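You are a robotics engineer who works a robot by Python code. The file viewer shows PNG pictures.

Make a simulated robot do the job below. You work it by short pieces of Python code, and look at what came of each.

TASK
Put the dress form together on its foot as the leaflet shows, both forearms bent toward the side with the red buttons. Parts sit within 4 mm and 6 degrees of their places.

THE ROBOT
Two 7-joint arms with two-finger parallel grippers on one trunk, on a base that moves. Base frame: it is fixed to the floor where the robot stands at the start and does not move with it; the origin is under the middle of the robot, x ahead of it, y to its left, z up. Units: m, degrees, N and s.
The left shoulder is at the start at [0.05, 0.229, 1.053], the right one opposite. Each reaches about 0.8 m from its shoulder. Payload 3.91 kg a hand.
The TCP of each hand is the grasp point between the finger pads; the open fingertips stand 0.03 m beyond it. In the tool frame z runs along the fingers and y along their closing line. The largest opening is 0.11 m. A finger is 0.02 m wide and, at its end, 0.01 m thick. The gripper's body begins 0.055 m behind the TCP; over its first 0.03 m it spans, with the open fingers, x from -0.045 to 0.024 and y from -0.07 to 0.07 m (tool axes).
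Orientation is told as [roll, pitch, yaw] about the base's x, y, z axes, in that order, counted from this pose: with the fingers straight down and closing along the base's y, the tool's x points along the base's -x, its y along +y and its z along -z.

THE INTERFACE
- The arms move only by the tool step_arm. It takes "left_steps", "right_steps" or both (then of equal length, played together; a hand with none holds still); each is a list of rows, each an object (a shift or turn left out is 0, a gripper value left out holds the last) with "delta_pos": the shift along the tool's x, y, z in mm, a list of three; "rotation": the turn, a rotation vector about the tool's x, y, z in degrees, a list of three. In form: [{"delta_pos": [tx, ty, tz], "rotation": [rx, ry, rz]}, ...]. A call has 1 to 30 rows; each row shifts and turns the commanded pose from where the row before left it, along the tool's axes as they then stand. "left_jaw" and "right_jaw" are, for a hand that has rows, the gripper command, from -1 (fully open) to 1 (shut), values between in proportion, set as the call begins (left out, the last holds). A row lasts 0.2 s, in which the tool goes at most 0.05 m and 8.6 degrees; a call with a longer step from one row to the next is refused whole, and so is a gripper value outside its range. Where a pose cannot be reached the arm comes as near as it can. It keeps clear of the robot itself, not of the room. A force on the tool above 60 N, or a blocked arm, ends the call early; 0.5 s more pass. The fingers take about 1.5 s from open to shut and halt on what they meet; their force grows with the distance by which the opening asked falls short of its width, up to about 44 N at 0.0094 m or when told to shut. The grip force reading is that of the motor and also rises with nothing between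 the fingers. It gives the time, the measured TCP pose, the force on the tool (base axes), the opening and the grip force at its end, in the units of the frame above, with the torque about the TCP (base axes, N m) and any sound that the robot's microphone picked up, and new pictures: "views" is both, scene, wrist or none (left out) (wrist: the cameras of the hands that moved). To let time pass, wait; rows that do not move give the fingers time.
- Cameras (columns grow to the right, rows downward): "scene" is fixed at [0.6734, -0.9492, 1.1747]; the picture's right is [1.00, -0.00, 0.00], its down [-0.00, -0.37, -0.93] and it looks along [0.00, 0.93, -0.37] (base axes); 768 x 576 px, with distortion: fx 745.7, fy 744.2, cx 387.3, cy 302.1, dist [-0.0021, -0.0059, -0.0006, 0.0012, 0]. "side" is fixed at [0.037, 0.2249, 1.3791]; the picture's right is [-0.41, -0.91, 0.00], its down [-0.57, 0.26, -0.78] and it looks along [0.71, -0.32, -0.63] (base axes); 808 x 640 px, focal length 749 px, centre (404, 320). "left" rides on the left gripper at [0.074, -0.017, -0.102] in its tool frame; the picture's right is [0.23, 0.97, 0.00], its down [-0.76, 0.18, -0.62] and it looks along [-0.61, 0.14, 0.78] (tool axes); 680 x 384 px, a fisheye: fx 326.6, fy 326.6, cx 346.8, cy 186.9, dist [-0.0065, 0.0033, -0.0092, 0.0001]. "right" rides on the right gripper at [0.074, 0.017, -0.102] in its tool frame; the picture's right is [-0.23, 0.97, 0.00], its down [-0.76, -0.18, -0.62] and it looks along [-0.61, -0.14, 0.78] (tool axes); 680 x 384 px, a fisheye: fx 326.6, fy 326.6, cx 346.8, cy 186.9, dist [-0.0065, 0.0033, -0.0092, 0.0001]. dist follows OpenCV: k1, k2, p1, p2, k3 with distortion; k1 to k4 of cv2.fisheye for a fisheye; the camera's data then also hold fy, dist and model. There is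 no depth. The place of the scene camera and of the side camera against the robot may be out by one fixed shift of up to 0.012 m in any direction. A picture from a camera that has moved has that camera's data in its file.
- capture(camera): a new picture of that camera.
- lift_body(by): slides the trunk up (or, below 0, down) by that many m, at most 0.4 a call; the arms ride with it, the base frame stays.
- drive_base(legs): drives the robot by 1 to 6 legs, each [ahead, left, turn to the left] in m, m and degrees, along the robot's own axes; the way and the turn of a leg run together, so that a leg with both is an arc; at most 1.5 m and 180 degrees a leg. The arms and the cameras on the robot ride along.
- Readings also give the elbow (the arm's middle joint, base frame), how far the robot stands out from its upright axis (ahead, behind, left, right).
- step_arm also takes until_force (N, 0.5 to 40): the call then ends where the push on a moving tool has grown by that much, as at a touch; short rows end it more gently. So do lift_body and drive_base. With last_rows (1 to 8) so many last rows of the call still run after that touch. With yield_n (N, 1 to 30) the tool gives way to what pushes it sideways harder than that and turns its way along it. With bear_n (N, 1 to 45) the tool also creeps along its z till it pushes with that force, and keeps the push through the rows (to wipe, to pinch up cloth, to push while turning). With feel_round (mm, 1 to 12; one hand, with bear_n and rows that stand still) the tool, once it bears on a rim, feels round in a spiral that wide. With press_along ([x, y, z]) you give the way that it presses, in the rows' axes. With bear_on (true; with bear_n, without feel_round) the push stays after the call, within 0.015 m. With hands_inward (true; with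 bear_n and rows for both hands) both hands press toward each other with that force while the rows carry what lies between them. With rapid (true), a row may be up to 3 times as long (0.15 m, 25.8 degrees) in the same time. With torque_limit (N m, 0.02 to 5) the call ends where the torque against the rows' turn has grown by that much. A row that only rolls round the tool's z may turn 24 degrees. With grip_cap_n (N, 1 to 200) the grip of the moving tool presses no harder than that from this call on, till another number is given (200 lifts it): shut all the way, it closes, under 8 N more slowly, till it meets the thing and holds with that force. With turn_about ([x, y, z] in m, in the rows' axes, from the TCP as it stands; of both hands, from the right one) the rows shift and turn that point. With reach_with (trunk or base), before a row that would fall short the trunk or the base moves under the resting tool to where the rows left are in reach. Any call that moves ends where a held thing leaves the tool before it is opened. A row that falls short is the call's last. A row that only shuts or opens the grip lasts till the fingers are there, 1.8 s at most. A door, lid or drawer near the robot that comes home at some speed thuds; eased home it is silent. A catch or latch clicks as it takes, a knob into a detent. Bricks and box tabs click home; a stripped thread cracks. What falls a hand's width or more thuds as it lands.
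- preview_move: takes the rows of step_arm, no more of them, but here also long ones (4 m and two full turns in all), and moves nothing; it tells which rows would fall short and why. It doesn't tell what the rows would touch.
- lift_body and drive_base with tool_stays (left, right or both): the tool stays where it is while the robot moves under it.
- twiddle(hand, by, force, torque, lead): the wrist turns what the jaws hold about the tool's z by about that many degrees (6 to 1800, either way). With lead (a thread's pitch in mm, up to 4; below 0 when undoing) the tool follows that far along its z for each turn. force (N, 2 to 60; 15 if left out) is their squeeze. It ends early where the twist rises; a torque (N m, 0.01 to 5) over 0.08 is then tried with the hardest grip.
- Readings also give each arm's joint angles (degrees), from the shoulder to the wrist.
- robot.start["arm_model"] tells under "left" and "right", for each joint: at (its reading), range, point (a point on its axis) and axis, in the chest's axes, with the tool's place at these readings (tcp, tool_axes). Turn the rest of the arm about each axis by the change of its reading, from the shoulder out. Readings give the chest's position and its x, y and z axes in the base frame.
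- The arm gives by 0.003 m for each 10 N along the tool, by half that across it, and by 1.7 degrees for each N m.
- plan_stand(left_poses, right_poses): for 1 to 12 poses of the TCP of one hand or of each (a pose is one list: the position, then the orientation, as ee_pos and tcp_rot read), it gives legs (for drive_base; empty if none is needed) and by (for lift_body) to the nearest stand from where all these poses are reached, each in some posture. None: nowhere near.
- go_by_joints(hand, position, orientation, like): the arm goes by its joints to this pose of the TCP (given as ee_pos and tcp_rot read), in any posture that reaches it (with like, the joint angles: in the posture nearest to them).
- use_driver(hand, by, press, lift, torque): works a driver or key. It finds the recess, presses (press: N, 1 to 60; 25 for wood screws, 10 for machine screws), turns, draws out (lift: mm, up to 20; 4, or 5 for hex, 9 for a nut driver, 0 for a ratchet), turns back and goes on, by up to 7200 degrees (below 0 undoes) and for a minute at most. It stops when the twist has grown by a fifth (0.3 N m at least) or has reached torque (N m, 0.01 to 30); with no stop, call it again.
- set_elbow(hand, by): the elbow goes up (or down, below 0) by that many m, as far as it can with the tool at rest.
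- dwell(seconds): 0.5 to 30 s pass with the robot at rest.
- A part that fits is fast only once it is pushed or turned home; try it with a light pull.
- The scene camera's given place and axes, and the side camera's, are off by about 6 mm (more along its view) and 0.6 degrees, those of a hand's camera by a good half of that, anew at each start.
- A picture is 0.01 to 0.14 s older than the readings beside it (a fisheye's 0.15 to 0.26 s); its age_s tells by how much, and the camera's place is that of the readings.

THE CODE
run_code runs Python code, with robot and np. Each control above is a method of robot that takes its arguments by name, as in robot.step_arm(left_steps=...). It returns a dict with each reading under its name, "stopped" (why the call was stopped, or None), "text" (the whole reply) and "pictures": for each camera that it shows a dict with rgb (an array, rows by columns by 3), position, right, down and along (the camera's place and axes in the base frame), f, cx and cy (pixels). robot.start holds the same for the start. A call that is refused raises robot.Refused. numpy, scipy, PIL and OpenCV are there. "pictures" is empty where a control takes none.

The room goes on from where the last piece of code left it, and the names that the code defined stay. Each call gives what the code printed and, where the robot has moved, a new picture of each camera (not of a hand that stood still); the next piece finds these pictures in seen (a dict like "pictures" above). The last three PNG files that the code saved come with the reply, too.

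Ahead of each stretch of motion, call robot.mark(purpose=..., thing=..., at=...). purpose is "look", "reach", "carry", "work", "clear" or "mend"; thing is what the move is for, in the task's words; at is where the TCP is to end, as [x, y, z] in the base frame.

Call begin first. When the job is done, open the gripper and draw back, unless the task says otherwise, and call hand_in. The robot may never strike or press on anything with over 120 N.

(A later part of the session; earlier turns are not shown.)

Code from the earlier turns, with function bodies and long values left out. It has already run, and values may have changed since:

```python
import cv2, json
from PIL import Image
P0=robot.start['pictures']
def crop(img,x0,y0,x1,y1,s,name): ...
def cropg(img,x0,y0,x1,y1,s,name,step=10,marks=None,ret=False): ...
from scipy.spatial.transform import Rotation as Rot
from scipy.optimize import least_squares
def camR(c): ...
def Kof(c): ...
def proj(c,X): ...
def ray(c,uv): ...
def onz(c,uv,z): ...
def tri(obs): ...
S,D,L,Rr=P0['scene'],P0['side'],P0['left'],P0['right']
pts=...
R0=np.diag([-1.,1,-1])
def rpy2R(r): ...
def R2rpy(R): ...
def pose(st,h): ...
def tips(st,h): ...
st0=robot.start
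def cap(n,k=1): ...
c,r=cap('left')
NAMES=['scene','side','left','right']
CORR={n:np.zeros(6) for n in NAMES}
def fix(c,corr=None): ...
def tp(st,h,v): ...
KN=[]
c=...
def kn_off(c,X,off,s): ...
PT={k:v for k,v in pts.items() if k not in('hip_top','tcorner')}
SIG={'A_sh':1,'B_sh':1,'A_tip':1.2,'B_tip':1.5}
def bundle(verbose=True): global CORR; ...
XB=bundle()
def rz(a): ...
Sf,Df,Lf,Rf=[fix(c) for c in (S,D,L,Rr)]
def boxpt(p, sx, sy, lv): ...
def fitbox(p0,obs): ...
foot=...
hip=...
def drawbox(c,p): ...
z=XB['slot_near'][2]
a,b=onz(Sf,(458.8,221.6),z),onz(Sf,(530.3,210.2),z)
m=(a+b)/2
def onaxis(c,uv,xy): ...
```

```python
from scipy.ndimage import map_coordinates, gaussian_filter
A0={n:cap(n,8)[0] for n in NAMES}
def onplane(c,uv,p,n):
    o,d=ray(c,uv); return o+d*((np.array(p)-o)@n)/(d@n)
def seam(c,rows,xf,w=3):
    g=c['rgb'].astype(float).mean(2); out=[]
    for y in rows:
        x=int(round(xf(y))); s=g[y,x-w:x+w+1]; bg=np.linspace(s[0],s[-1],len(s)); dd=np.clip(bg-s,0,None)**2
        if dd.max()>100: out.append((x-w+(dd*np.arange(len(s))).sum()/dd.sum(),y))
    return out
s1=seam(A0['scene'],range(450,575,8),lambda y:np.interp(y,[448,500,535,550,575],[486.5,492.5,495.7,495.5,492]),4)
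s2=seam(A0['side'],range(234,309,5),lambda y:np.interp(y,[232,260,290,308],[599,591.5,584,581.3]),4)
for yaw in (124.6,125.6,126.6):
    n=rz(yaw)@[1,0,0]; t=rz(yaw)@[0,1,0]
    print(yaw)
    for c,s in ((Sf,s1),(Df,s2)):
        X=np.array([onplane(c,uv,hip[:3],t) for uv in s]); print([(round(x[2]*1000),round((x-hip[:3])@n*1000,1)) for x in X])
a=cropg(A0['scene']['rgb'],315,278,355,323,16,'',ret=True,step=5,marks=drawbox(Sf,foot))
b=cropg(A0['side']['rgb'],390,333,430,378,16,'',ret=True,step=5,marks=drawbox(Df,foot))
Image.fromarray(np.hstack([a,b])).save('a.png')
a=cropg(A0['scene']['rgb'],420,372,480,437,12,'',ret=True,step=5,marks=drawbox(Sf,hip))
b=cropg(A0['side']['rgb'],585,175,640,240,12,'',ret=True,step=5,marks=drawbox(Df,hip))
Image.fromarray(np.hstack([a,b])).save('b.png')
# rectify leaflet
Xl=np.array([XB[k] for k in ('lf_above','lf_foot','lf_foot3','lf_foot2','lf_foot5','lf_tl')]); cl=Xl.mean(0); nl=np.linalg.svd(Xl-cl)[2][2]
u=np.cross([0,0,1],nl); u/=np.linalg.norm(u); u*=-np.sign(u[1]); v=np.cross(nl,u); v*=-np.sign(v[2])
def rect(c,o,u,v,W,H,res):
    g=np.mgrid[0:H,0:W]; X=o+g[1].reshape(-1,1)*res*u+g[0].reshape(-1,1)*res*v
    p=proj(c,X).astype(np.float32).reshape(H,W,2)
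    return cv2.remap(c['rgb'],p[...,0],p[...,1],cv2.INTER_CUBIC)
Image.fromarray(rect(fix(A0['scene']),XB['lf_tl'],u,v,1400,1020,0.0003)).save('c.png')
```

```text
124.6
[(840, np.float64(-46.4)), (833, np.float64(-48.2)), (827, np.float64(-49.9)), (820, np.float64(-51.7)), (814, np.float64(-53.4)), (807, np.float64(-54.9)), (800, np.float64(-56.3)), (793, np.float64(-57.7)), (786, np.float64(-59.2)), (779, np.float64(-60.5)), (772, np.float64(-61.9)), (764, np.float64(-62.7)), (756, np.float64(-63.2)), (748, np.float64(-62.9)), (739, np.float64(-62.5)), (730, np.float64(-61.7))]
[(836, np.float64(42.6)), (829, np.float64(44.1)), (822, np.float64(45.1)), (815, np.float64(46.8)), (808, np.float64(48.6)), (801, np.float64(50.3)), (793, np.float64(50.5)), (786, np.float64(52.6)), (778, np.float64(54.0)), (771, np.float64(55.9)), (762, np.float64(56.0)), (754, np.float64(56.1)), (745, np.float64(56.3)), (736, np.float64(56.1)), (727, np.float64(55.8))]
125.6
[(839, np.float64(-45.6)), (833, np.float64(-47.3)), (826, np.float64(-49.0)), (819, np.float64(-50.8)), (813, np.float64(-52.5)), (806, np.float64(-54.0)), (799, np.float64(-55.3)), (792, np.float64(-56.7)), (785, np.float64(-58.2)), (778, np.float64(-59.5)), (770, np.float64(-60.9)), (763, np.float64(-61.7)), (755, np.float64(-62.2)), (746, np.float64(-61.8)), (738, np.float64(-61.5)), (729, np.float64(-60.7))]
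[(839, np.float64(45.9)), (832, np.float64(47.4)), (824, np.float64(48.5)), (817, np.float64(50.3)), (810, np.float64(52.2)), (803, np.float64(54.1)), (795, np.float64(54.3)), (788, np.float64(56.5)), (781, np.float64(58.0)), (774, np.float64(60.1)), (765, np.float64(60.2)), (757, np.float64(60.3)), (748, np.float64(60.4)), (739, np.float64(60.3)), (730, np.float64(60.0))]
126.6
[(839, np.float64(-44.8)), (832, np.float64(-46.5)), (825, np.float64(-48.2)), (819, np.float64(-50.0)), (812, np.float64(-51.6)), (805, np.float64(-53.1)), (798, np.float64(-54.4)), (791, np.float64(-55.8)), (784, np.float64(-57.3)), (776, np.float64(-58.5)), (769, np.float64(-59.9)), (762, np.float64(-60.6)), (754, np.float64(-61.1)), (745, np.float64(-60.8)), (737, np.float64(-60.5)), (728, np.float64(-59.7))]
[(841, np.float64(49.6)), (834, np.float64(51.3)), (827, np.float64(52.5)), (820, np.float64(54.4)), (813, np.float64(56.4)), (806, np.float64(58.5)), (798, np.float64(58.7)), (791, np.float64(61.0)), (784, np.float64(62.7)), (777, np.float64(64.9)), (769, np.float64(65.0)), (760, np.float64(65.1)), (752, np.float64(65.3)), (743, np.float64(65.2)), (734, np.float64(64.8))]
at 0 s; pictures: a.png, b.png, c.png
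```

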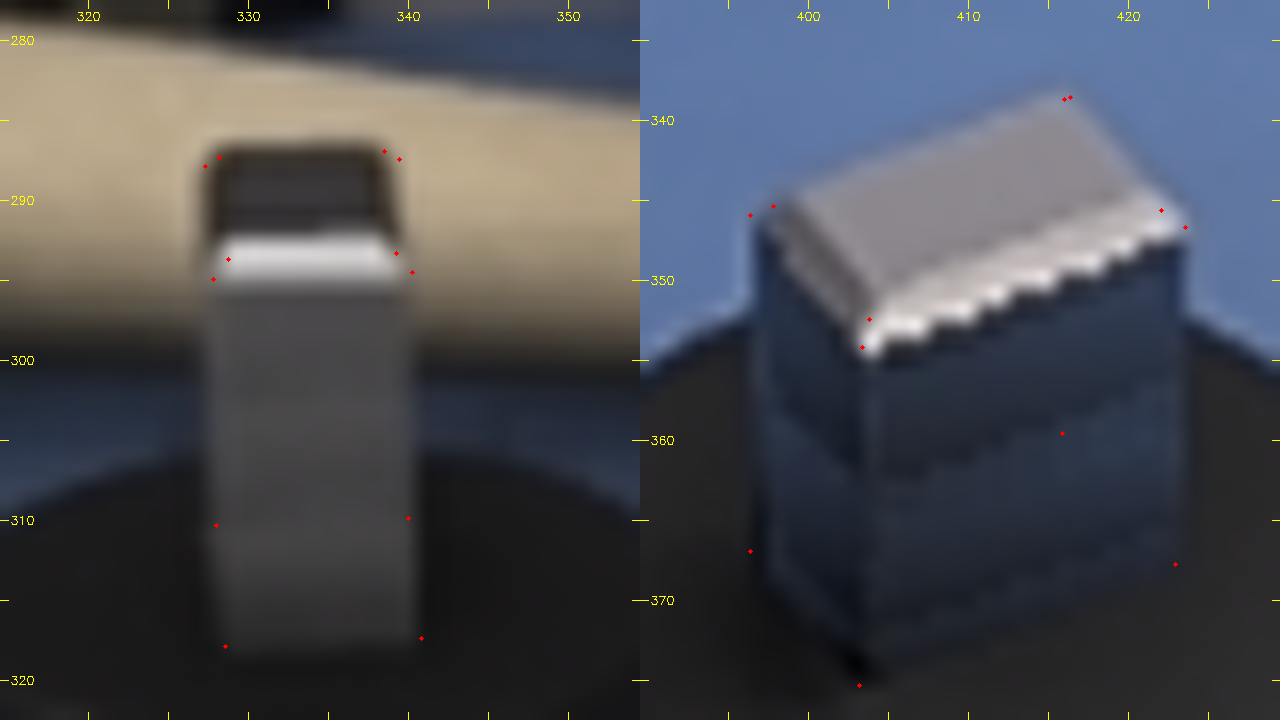

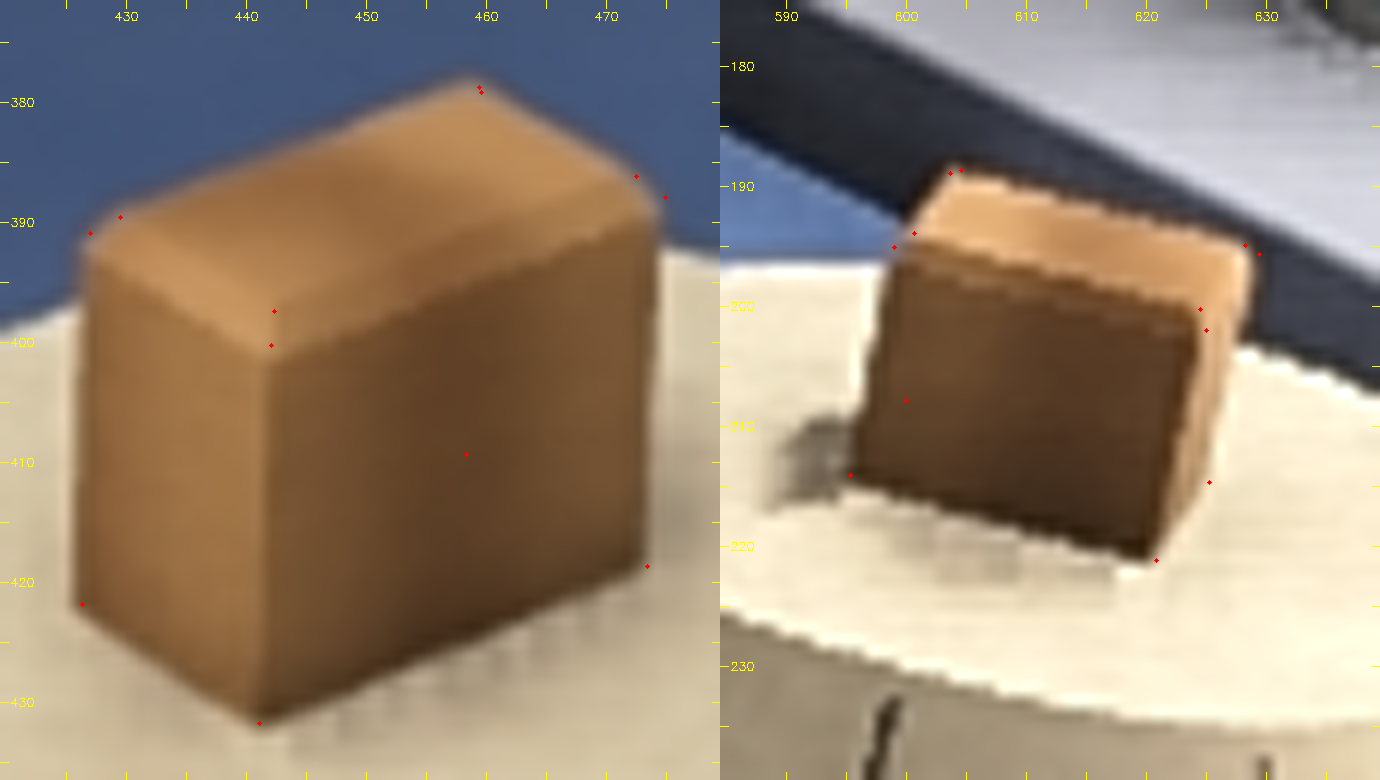

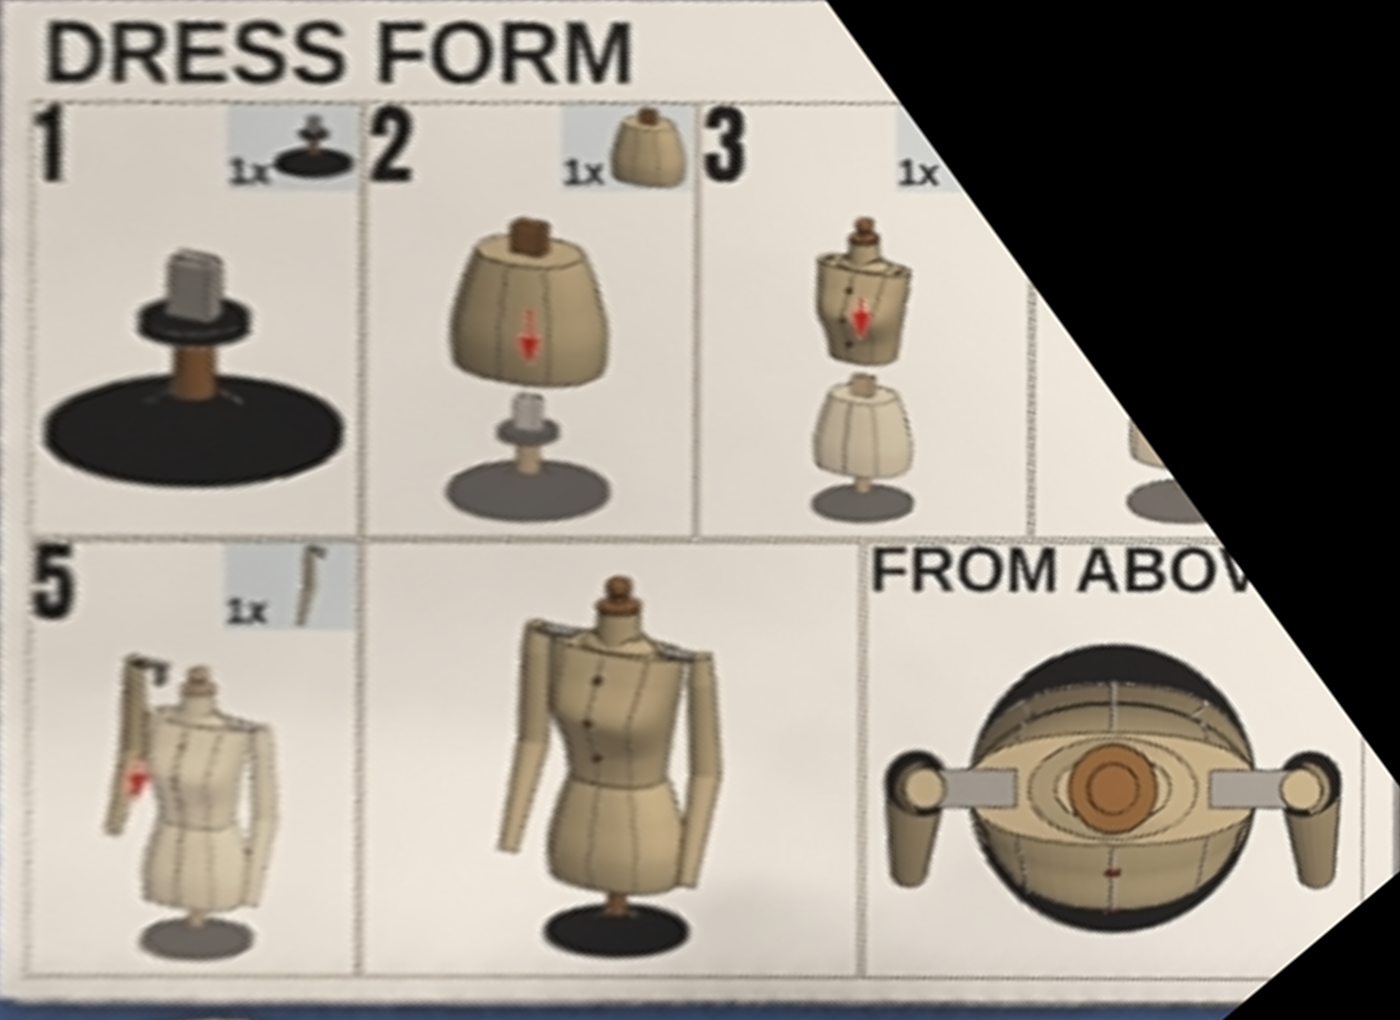

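```python
ZT=0.722
print('edge',[onz(Sf,uv,ZT) for uv in [(192.3,292),(211,575)]],[onz(Df,uv,ZT) for uv in [(341,638),(722,360)]],[onz(Rf,uv,ZT) for uv in [(627.7,6.5),(243,162),(146,216)]])
print('legs',onz(Df,(655,573),0),onz(Df,(684,553),0),onz(Rf,(254,87),0),onz(Rf,(237,96),0))
print('knee',onplane(Sf,(124,465),[0,-0.05,0],np.array([0,1,0])),onplane(Sf,(124,465),[0,0.05,0],np.array([0,1,0])))
g=lambda im:(255*(im/255.)**0.6).astype(np.uint8)
cropg(g(A0['right']['rgb']),0,0,680,300,2,'a.png',step=20)
# top view at arm axis height
ims=[]
for n in ('side','left'):
    im=rect(fix(A0[n]),np.array([0.95,0.35,0.738]),np.array([0,-1,0]),np.array([-1,0,0]),900,620,0.001); ims.append(im)
Image.fromarray(np.vstack(ims)).save('b.png')
cropg(g(A0['scene']['rgb']),0,230,420,576,3,'c.png',step=20)
```

```text
edge [array([0.3548, 0.2288, 0.722 ]), array([ 0.529 , -0.4445,  0.722 ])] [array([0.3798, 0.13  , 0.722 ]), array([ 0.5322, -0.4552,  0.722 ])] [array([0.3548, 0.2306, 0.722 ]), array([ 0.518 , -0.4026,  0.722 ]), array([ 0.5848, -0.6604,  0.722 ])]
legs [ 0.6201 -0.6125  0.    ] [ 0.6333 -0.6992 -0.    ] [ 0.6225 -0.6148  0.    ] [ 0.6381 -0.6929  0.    ]
knee [ 0.3085 -0.05    0.5661] [0.2677 0.05   0.4986]
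at 0 s; pictures: a.png, b.png, c.png
```

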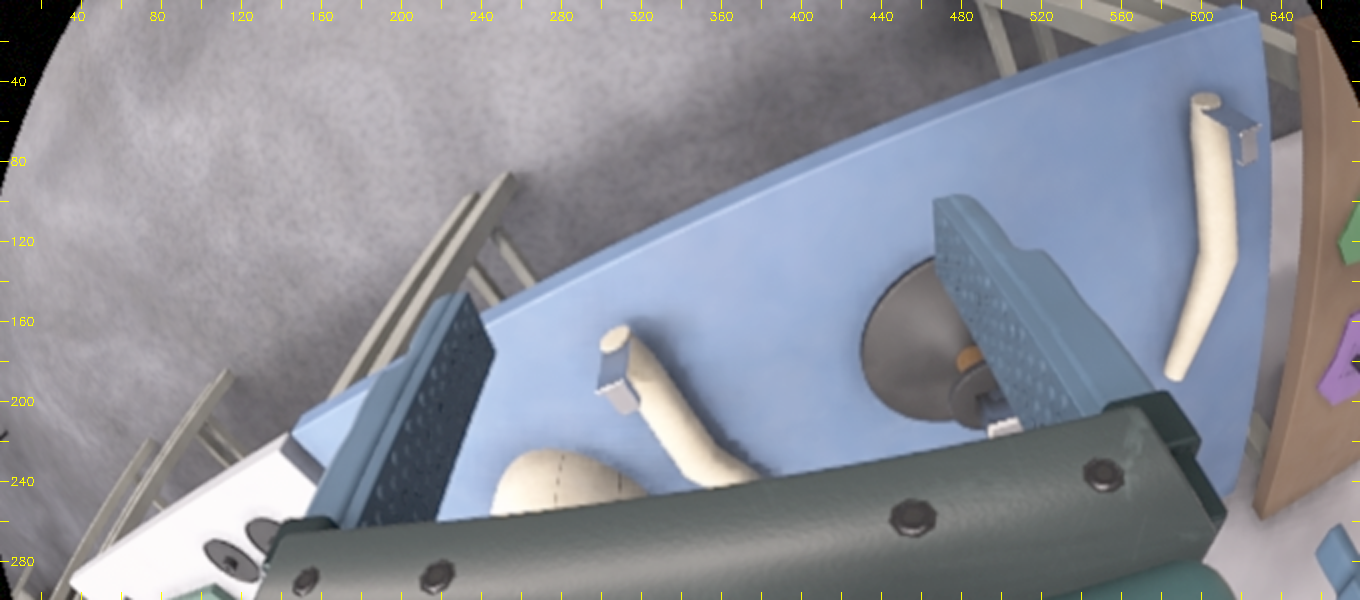

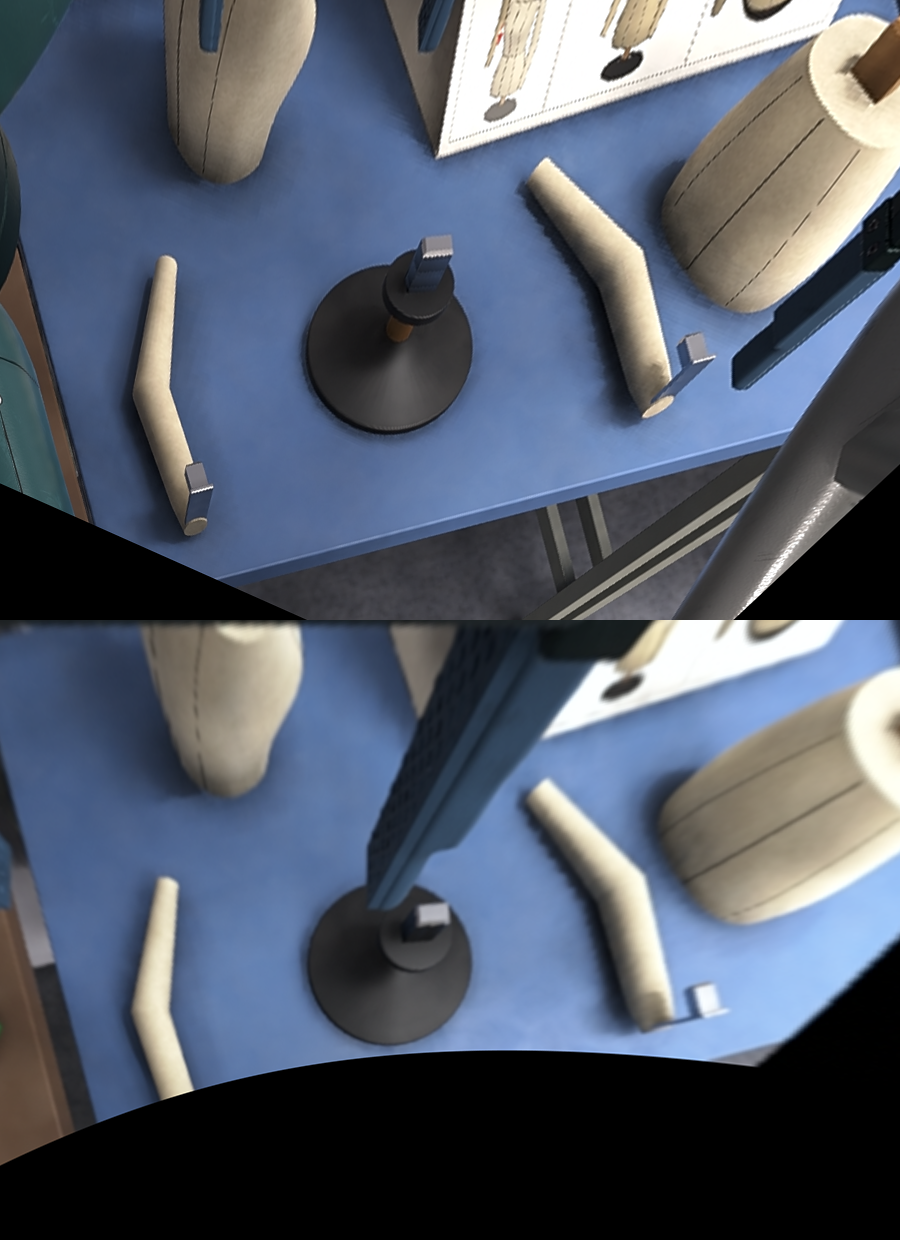

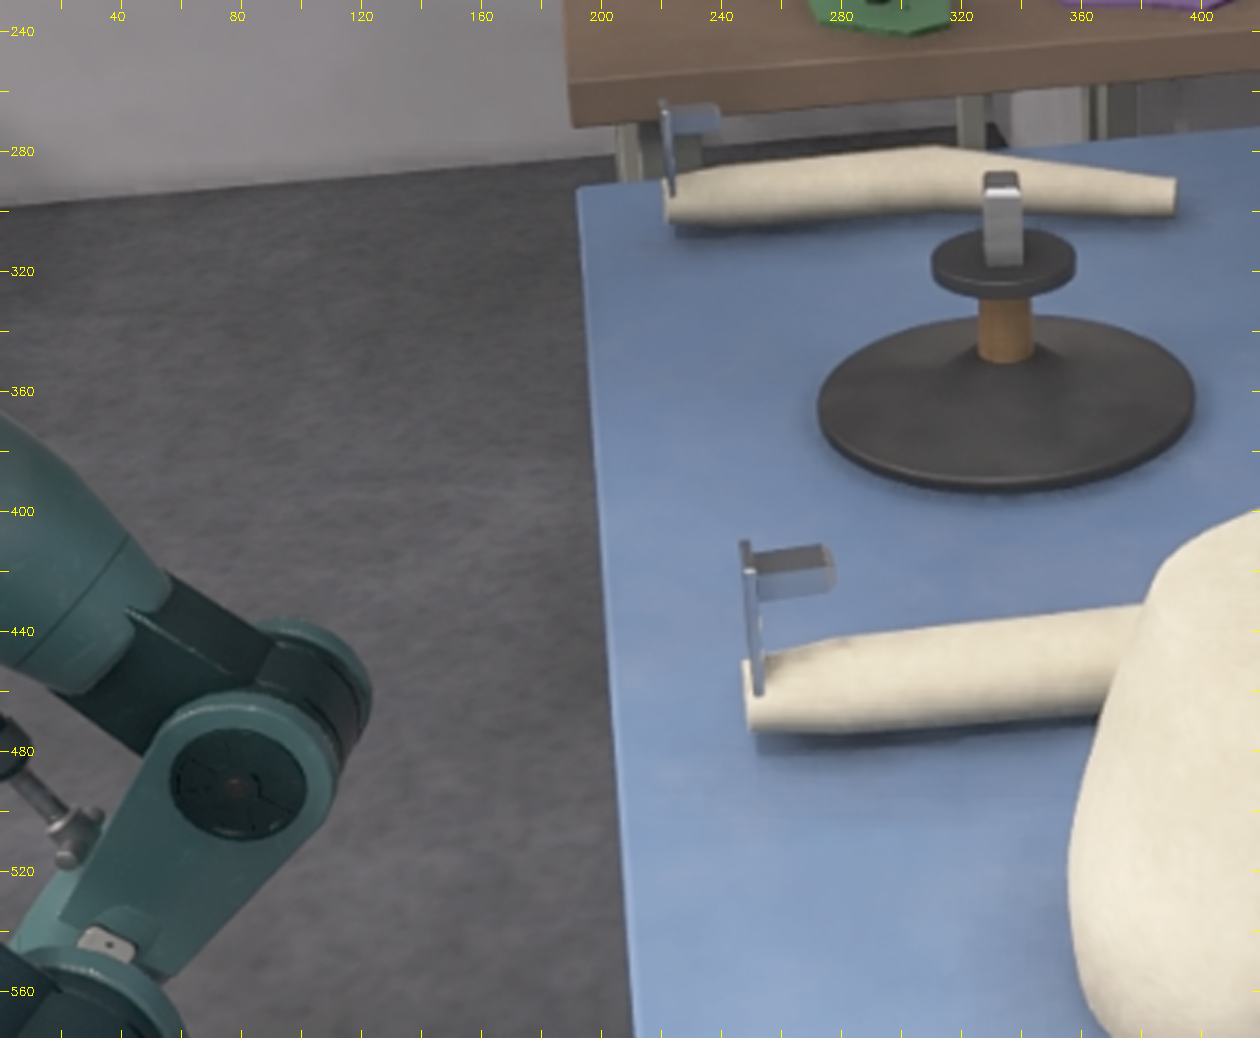

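```python
AM=robot.start['arm_model']
def hat(a): return np.array([[0,-a[2],a[1]],[a[2],0,-a[0]],[-a[1],a[0],0.]])
MOD={}
for h in('left','right'):
    m=AM[h]; ax=np.array(m['axis'],float); ax/=np.linalg.norm(ax,axis=1)[:,None]
    u_,s_,v_=np.linalg.svd(np.array(m['tool_axes'],float).T)
    MOD[h]=dict(at=np.array(m['at']),rng=np.array(m['range']),pt=np.array(m['point']),ax=ax,K=[hat(a) for a in ax],K2=[hat(a)@hat(a) for a in ax],tcp=np.array(m['tcp']),R=u_@v_)
I3=np.eye(3)
def fk(h,q,full=False):
    m=MOD[h]; R=I3; t=np.zeros(3); P=[];A=[]
    d=np.radians(q-m['at'])
    for i in range(7):
        P.append(R@m['pt'][i]+t); A.append(R@m['ax'][i])
        Ri=I3+np.sin(d[i])*m['K'][i]+(1-np.cos(d[i]))*m['K2'][i]
        t=t+R@(m['pt'][i]-Ri@m['pt'][i]); R=R@Ri
    p=R@m['tcp']+t; Rt=R@m['R']
    if full: return p,Rt,np.array(P),np.array(A)
    return p,Rt
def logR(R): return cv2.Rodrigues(R)[0].ravel()
def ik(h,p,R,q0,it=60,center=0.0,clip=True):
    m=MOD[h]; q=np.array(q0,float); lo,hi=m['rng'].T
    for k in range(it):
        pc,Rc,P,A=fk(h,q,True); e=np.r_[p-pc,0.2*logR(R@Rc.T)]
        J=np.r_[np.cross(A,pc-P).T,0.2*A.T]
        Jp=J.T@np.linalg.inv(J@J.T+1e-5*np.eye(6)); dq=np.degrees(Jp@e)
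        if center and k<it-6:
            g=np.exp(-(q-lo)/15)-np.exp(-(hi-q)/15); dq+=center*(np.eye(7)-Jp@J)@g
        elif np.linalg.norm(e)<1e-4: break
        s=np.abs(dq).max(); 
        if s>20: dq*=20/s
        q=q+dq
        if clip: q=np.clip(q,lo,hi)
    pc,Rc=fk(h,q); return q,np.linalg.norm(np.r_[p-pc,0.2*logR(R@Rc.T)])
def margin(h,q): r=MOD[h]['rng']; return np.minimum(q-r[:,0],r[:,1]-q).min()
def ori(psi,tau,over=False):
    R=rz(psi)@Rot.from_euler('y',-tau,degrees=True).as_matrix()@R0
    return R@rz(180) if over else R
def tochest(stand,p,R):
    Q=rz(-stand[3]); return Q@(np.array(p)-np.array(stand[:3])),Q@R
rng=np.random.default_rng(0)
def sols(h,stand,p,R,n=14):
    pp,RR=tochest(stand,p,R); out=[]
    for i in range(n):
        q0=np.r_[rng.uniform(10,110),rng.uniform(10,70),rng.uniform(-90,0),rng.uniform(40,110),rng.uniform(-140,140),rng.uniform(-100,100),rng.uniform(-150,150)]
        q,e=ik(h,pp,RR,q0,50,center=15)
        if e<1e-3 and all(np.abs(q-o).max()>35 for o in out): out.append(q)
    return sorted(out,key=lambda q:-margin(h,q))
def elbow(h,stand,q): return rz(stand[3])@fk(h,q,True)[2][3]+np.array(stand[:3])
def show(name,h,stand,p,R):
    print(name,h,stand)
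    for q in sols(h,stand,p,R)[:4]: print('    ',q.round(0),'m',round(margin(h,q)),'elb',elbow(h,stand,q).round(2))
for sx,sy,hd in ((0.14,-0.12,5),):
    show('hip pick','right',(sx,sy,1.05,hd),(.732,-.398,.879),ori(-54.3,0))
    show('hip place','right',(sx,sy,1.05,hd),(.612,-.044,.99),ori(5.4,0))
    show('hip pick2','right',(sx,sy,1.05,hd),(.732,-.398,.879),ori(35.7,0,True))
    show('hip place2','right',(sx,sy,1.05,hd),(.612,-.044,.99),ori(95.4,0,True))
    for ov in (False,True):
        show('chest pick %s'%ov,'left',(sx,sy,1.15,hd),(.835,.128,.925),ori(29,40,ov))
        show('chest place','left',(sx,sy,1.15,hd),(.611,-.034,1.165),ori(-84.6,40,ov))
    for z in (1.15,1.26):
        show('A pick','right',(sx,sy,z,hd),(.56,-.298,.744),ori(15,78))
        show('A place','right',(sx,sy,z,hd),(.622,-.155,1.09),ori(-84.6,12,True))
        show('B pick','left',(sx,sy,z,hd),(.442,.162,.744),ori(16,78))
        show('B place','left',(sx,sy,z,hd),(.602,.067,1.09),ori(95.4,12,True))
```

```text
hip pick right (0.14, -0.12, 1.05, 5)
     [ 92.  45. -90.  69. -89.  92. -96.] m 23 elb [ 0.46 -0.53  1.06]
     [ 91.  45. -88.  69.  90. -93.  84.] m 22 elb [ 0.46 -0.53  1.06]
     [  71.  -15.   50.   69.  123.  113. -161.] m 2 elb [ 0.49 -0.25  0.96]
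hip place right (0.14, -0.12, 1.05, 5)
     [ 115.    4. -102.   72.  -63.   89. -116.] m 26 elb [ 0.49 -0.32  1.18]
     [113.   4. -99.  72. 114. -91.  65.] m 24 elb [ 0.5  -0.32  1.17]
hip pick2 right (0.14, -0.12, 1.05, 5)
     [ 103.   44. -109.   69.  -78.   84.   -7.] m 31 elb [ 0.46 -0.52  1.1 ]
     [  81.  -21.   70.   69.  -76. -102.  104.] m 2 elb [ 0.49 -0.22  1.01]
     [ 83. -22.  74.  69. 101. 100. -76.] m 1 elb [ 0.49 -0.22  1.02]
     [  77.   42.  -63.   69.   74. -103.  172.] m 0 elb [ 0.46 -0.52  1.01]
hip place2 right (0.14, -0.12, 1.05, 5)
     [ 115.    4. -102.   72.  -63.   89.  -25.] m 26 elb [ 0.49 -0.32  1.18]
     [ 119.    3. -109.   72.  123.  -85.  152.] m 20 elb [ 0.48 -0.31  1.2 ]
chest pick False left (0.14, -0.12, 1.15, 5)
     [ 69.  13. -59.  52.  24. -74.  59.] m 36 elb [0.45 0.19 1.05]
     [  56.  -13.    4.   52.  150.   72. -152.] m 10 elb [0.44 0.07 1.  ]
chest place left (0.14, -0.12, 1.15, 5)
     [ 124.   34. -110.   90.  -35.   61.  134.] m 37 elb [0.38 0.29 1.3 ]
     [ 97.  34. -70.  90. 116. -79. -29.] m 36 elb [0.42 0.29 1.19]
chest pick True left (0.14, -0.12, 1.15, 5)
     [  86.   16. -101.   52.   55.  -62. -106.] m 39 elb [0.47 0.2  1.13]
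     [  67.   11.  -54.   52.   20.  -75. -123.] m 34 elb [0.45 0.18 1.04]
     [  83.   16.  -92.   52. -131.   65.   71.] m 33 elb [0.46 0.21 1.11]
     [ 56. -15.   9.  52. 146.  71.  26.] m 8 elb [0.44 0.06 1.  ]
chest place left (0.14, -0.12, 1.15, 5)
     [104.  36. -80.  90. -57.  73. -32.] m 42 elb [0.41 0.3  1.22]
     [ 96.  34. -69.  90. 115. -79. 151.] m 21 elb [0.42 0.29 1.18]
A pick right (0.14, -0.12, 1.15, 5)
     [-16.  38. -34. 105. -81. -28. 110.] m 39 elb [ 0.17 -0.53  0.9 ]
     [-15.  39. -35. 105. 100.  29. -70.] m 39 elb [ 0.18 -0.53  0.91]
     [ 10.  52. -70. 105. 110.  51. -61.] m 39 elb [ 0.27 -0.57  0.95]
     [-26.  12.  -7. 105. -28.   1.  36.] m 35 elb [ 0.1  -0.42  0.87]
A place right (0.14, -0.12, 1.15, 5)
     [ 125.   13. -117.   83.  -59.   89.  148.] m 24 elb [ 0.47 -0.37  1.32]
     [ 120.   15. -109.   83.  114.  -95.  -29.] m 20 elb [ 0.48 -0.38  1.3 ]
B pick left (0.14, -0.12, 1.15, 5)
     [-16.  46. -51. 111. -74. -66. 112.] m 33 elb [0.1  0.32 0.93]
     [-18.  44. -49. 111. 105.  64. -68.] m 33 elb [0.09 0.31 0.93]
     [ 13.  53. -88. 111. 118.  85. -60.] m 30 elb [0.2  0.35 0.95]
     [-39. -15.   9. 111. -28.   8.  21.] m 8 elb [0.   0.02 0.9 ]
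B place left (0.14, -0.12, 1.15, 5)
     [ 124.   25. -115.   89.  -66.   92.  146.] m 23 elb [0.4  0.25 1.31]
     [ 122.   26. -113.   89.  113.  -94.  -33.] m 21 elb [0.41 0.25 1.3 ]
A pick right (0.14, -0.12, 1.26, 5)
     [-11.  24. -32.  76.  53.  28. -29.] m 47 elb [ 0.18 -0.46  0.97]
     [  -1.   34.  -55.   76. -101.  -41.  141.] m 31 elb [ 0.23 -0.5   0.99]
     [-18.   1.   2.  76. -30.  23.  28.] m 24 elb [ 0.14 -0.36  0.96]
     [ -17.   -7.   12.   76.  126.  -28. -138.] m 16 elb [ 0.14 -0.32  0.96]
A place right (0.14, -0.12, 1.26, 5)
     [ 104.   17. -106.   88.   99.  -90.  -23.] m 25 elb [ 0.51 -0.39  1.33]
     [ 113.   14. -118.   88.  -71.   81.  155.] m 17 elb [ 0.5  -0.38  1.37]
B pick left (0.14, -0.12, 1.26, 5)
     [-11.  34. -55.  82.  94.  62. -50.] m 53 elb [0.12 0.27 1.  ]
     [ -23.   22.  -30.   82. -106.  -46.  132.] m 40 elb [0.06 0.21 0.98]
     [  2.  38. -76.  82. -73. -74. 133.] m 39 elb [0.17 0.29 1.01]
     [-29.   2.  -4.  82.  33.  29. -27.] m 25 elb [0.04 0.11 0.98]
B place left (0.14, -0.12, 1.26, 5)
     [ 106.   28. -108.   94.   98.  -89.  -27.] m 26 elb [0.43 0.27 1.33]
     [ 110.   27. -114.   94.  -78.   85.  153.] m 19 elb [0.43 0.26 1.35]
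at 0 s; pictures: none, as the robot has not moved
```

```python
ST=robot.start; LOG=[]
def upd(r,quiet=False):
    global ST
    ST=r; LOG.append({k:v for k,v in r.items() if k!='pictures'})
    if not quiet: print(r['text'])
    return r
robot.mark(purpose='reach',thing='hips of the dress form',at=[0.493,-0.324,1.023])
r=upd(robot.drive_base(legs=[[0.13,-0.12,0]]))
```

```text
time: 1.8
left_ee_pos: [0.6526, 0.0026, 1.0547]
left_tcp_rot: [0.0, 0.0, 0.1]
left_contact_force: [-0.9, -0.3, -0.1]
left_torque: [-0.01, -0.02, 0.01]
left_width: 0.11
left_finger_force: 0.0
left_joint angles: [102.4, 20.6, -73.4, 69.3, -86.0, 113.6, -128.8]
left_elbow: [0.4655, 0.2015, 1.1226]
right_ee_pos: [0.4896, -0.3223, 1.0239]
right_tcp_rot: [0.0, 0.1, 0.0]
right_contact_force: [0.8, -0.1, -0.9]
right_torque: [-0.01, 0.03, 0.04]
right_width: 0.1102
right_finger_force: 0.0
right_joint angles: [95.0, 50.0, -63.3, 117.2, -71.9, 115.2, -108.0]
right_elbow: [0.3917, -0.5713, 1.0806]
trunk travel left (down, up): [-0.273, 0.23]
robot x, y, heading: [0.1297, -0.1165, -0.3]
stands out: [0.574, 0.295, 0.391, 0.523]
chest position: [0.1278, -0.1173, 1.0523]
chest axes: [[1.0, 0.0, 0.0003], [0.0, 1.0, -0.0002], [-0.0003, 0.0002, 1.0]]
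at 2 s; pictures: scene, right, left, side
```

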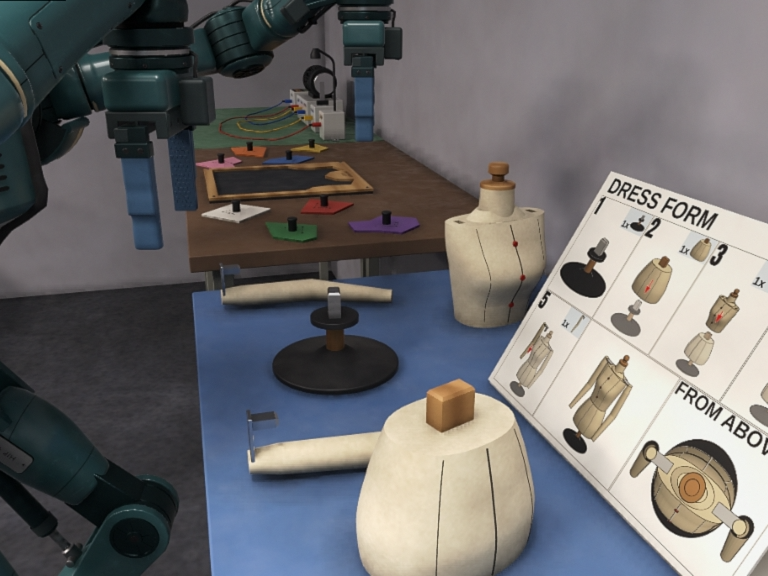

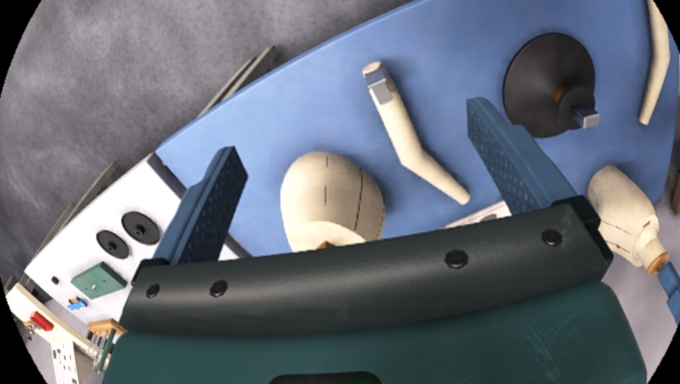

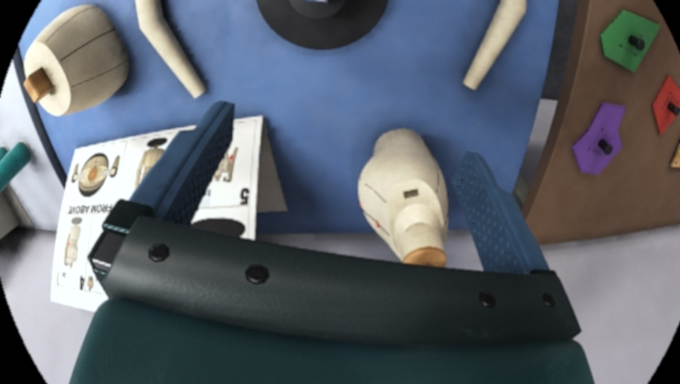

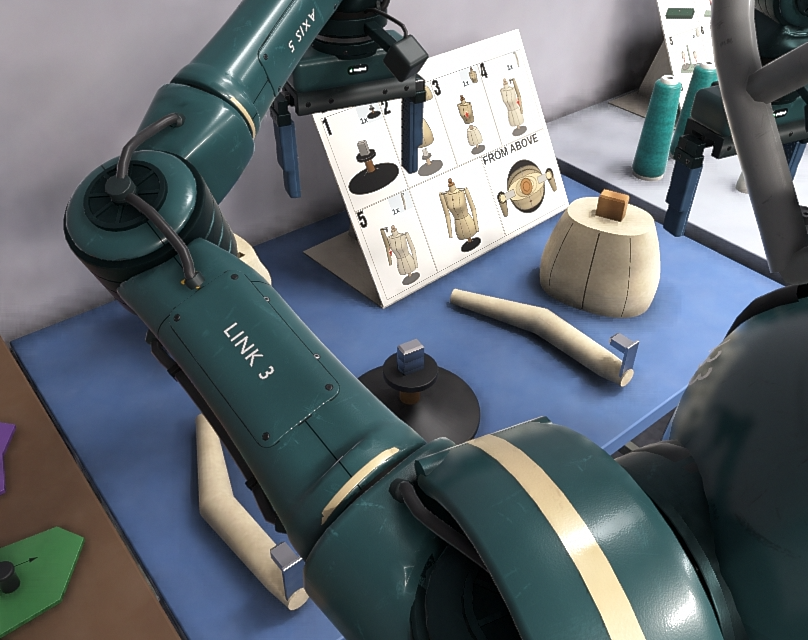

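```python
A1={n:cap(n,6)[0] for n in NAMES}; st1=ST
def camintool(c,st,h):
    p,R=pose(st,h); return R.T@(c['position']-p), camR(c)@R
for h in('left','right'):
    for c,s in((A0[h],st0),(A1[h],st1)):
        t,R=camintool(c,s,h); print(h,t,np.degrees(logR(R)))
def tiles(items,name,half=12,s=12,cols=5):
    # items: (cam,label,center uv, marks)
    T=[]
    for it in items:
        c,lab,uv=it[:3]; mk=it[3] if len(it)>3 else [uv]
        x0=int(round(uv[0]))-half; y0=int(round(uv[1]))-half
        im=np.pad(c['rgb'],((100,100),(100,100),(0,0)))[y0+100:y0+100+2*half+1,x0+100:x0+100+2*half+1]
        im=im.astype(float); im=(255*(im/max(im.max(),1))**0.75).astype(np.uint8)
        im=np.ascontiguousarray(cv2.resize(im,None,fx=s,fy=s,interpolation=cv2.INTER_CUBIC))
        stp=5 if s>=8 else 10
        for x in range(x0,x0+2*half+1):
            if x%stp==0: X=int((x-x0+.5)*s); cv2.line(im,(X,0),(X,6),(255,255,0),1); cv2.putText(im,str(x),(X-11,16),0,0.35,(255,255,0),1)
        for y in range(y0,y0+2*half+1):
            if y%stp==0: Y=int((y-y0+.5)*s); cv2.line(im,(0,Y),(6,Y),(255,255,0),1); cv2.putText(im,str(y),(7,Y+4),0,0.35,(255,255,0),1)
        for m in mk: cv2.circle(im,(int(round((m[0]-x0+.5)*s-.5)),int(round((m[1]-y0+.5)*s-.5))),2,(255,0,0),-1)
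        cv2.putText(im,'%s %.1f %.1f'%(lab,uv[0],uv[1]),(30,im.shape[0]-6),0,0.45,(0,255,0),1); im[:,-1]=255; im[-1]=255
        T.append(im)
    cols=min(cols,len(T))
    while len(T)%cols: T.append(np.zeros_like(T[0]))
    Image.fromarray(np.vstack([np.hstack(T[i:i+cols]) for i in range(0,len(T),cols)])).save(name)
def pv(c,X): return proj(fix(c),X)[0]
it=[(A1['left'],k,pv(A1['left'],XB[k])) for k in ('green','red','purple','lf_above','lf_tr','leaf','slot_near','hseam_top','A_tip','B_tip')]
it+=[(A1['right'],k,pv(A1['right'],XB[k])) for k in ('foot_top','A_sh','A_hook1','A_hook2','A_tip','B_tip','hseam_top')]
it+=[(A1['side'],'green',pv(A1['side'],XB['green']))]
tiles(it,'a.png')
it=[]
for n in('scene','side'):
    for h in('left','right'):
        T=tips(st1,h)
        for k in(0,1):
            uv=proj(fix(A1[n]),T[4*k:4*k+4]); it.append((A1[n],h+str(k),uv.mean(0),uv))
tiles(it,'b.png',half=18,s=10,cols=4)
tiles([(A1['left'],'hip',pv(A1['left'],hip[:3]+[0,0,.015]),drawbox(fix(A1['left']),hip)),(A1['right'],'foot',pv(A1['right'],foot[:3]+[0,0,.02]),drawbox(fix(A1['right']),foot))],'c.png',half=22,s=14)
```

```text
left [ 0.0718 -0.0175 -0.1002] [ 32.4774  25.8486 -73.8914]
left [ 0.0722 -0.0186 -0.1013] [ 32.4792  25.7989 -73.9271]
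right [ 0.0741  0.0148 -0.1004] [ 27.5236  34.572  -98.8173]
right [ 0.0731  0.0155 -0.1004] [ 27.4881  34.6218 -98.7287]
at 2 s; pictures: a.png, b.png, c.png
```

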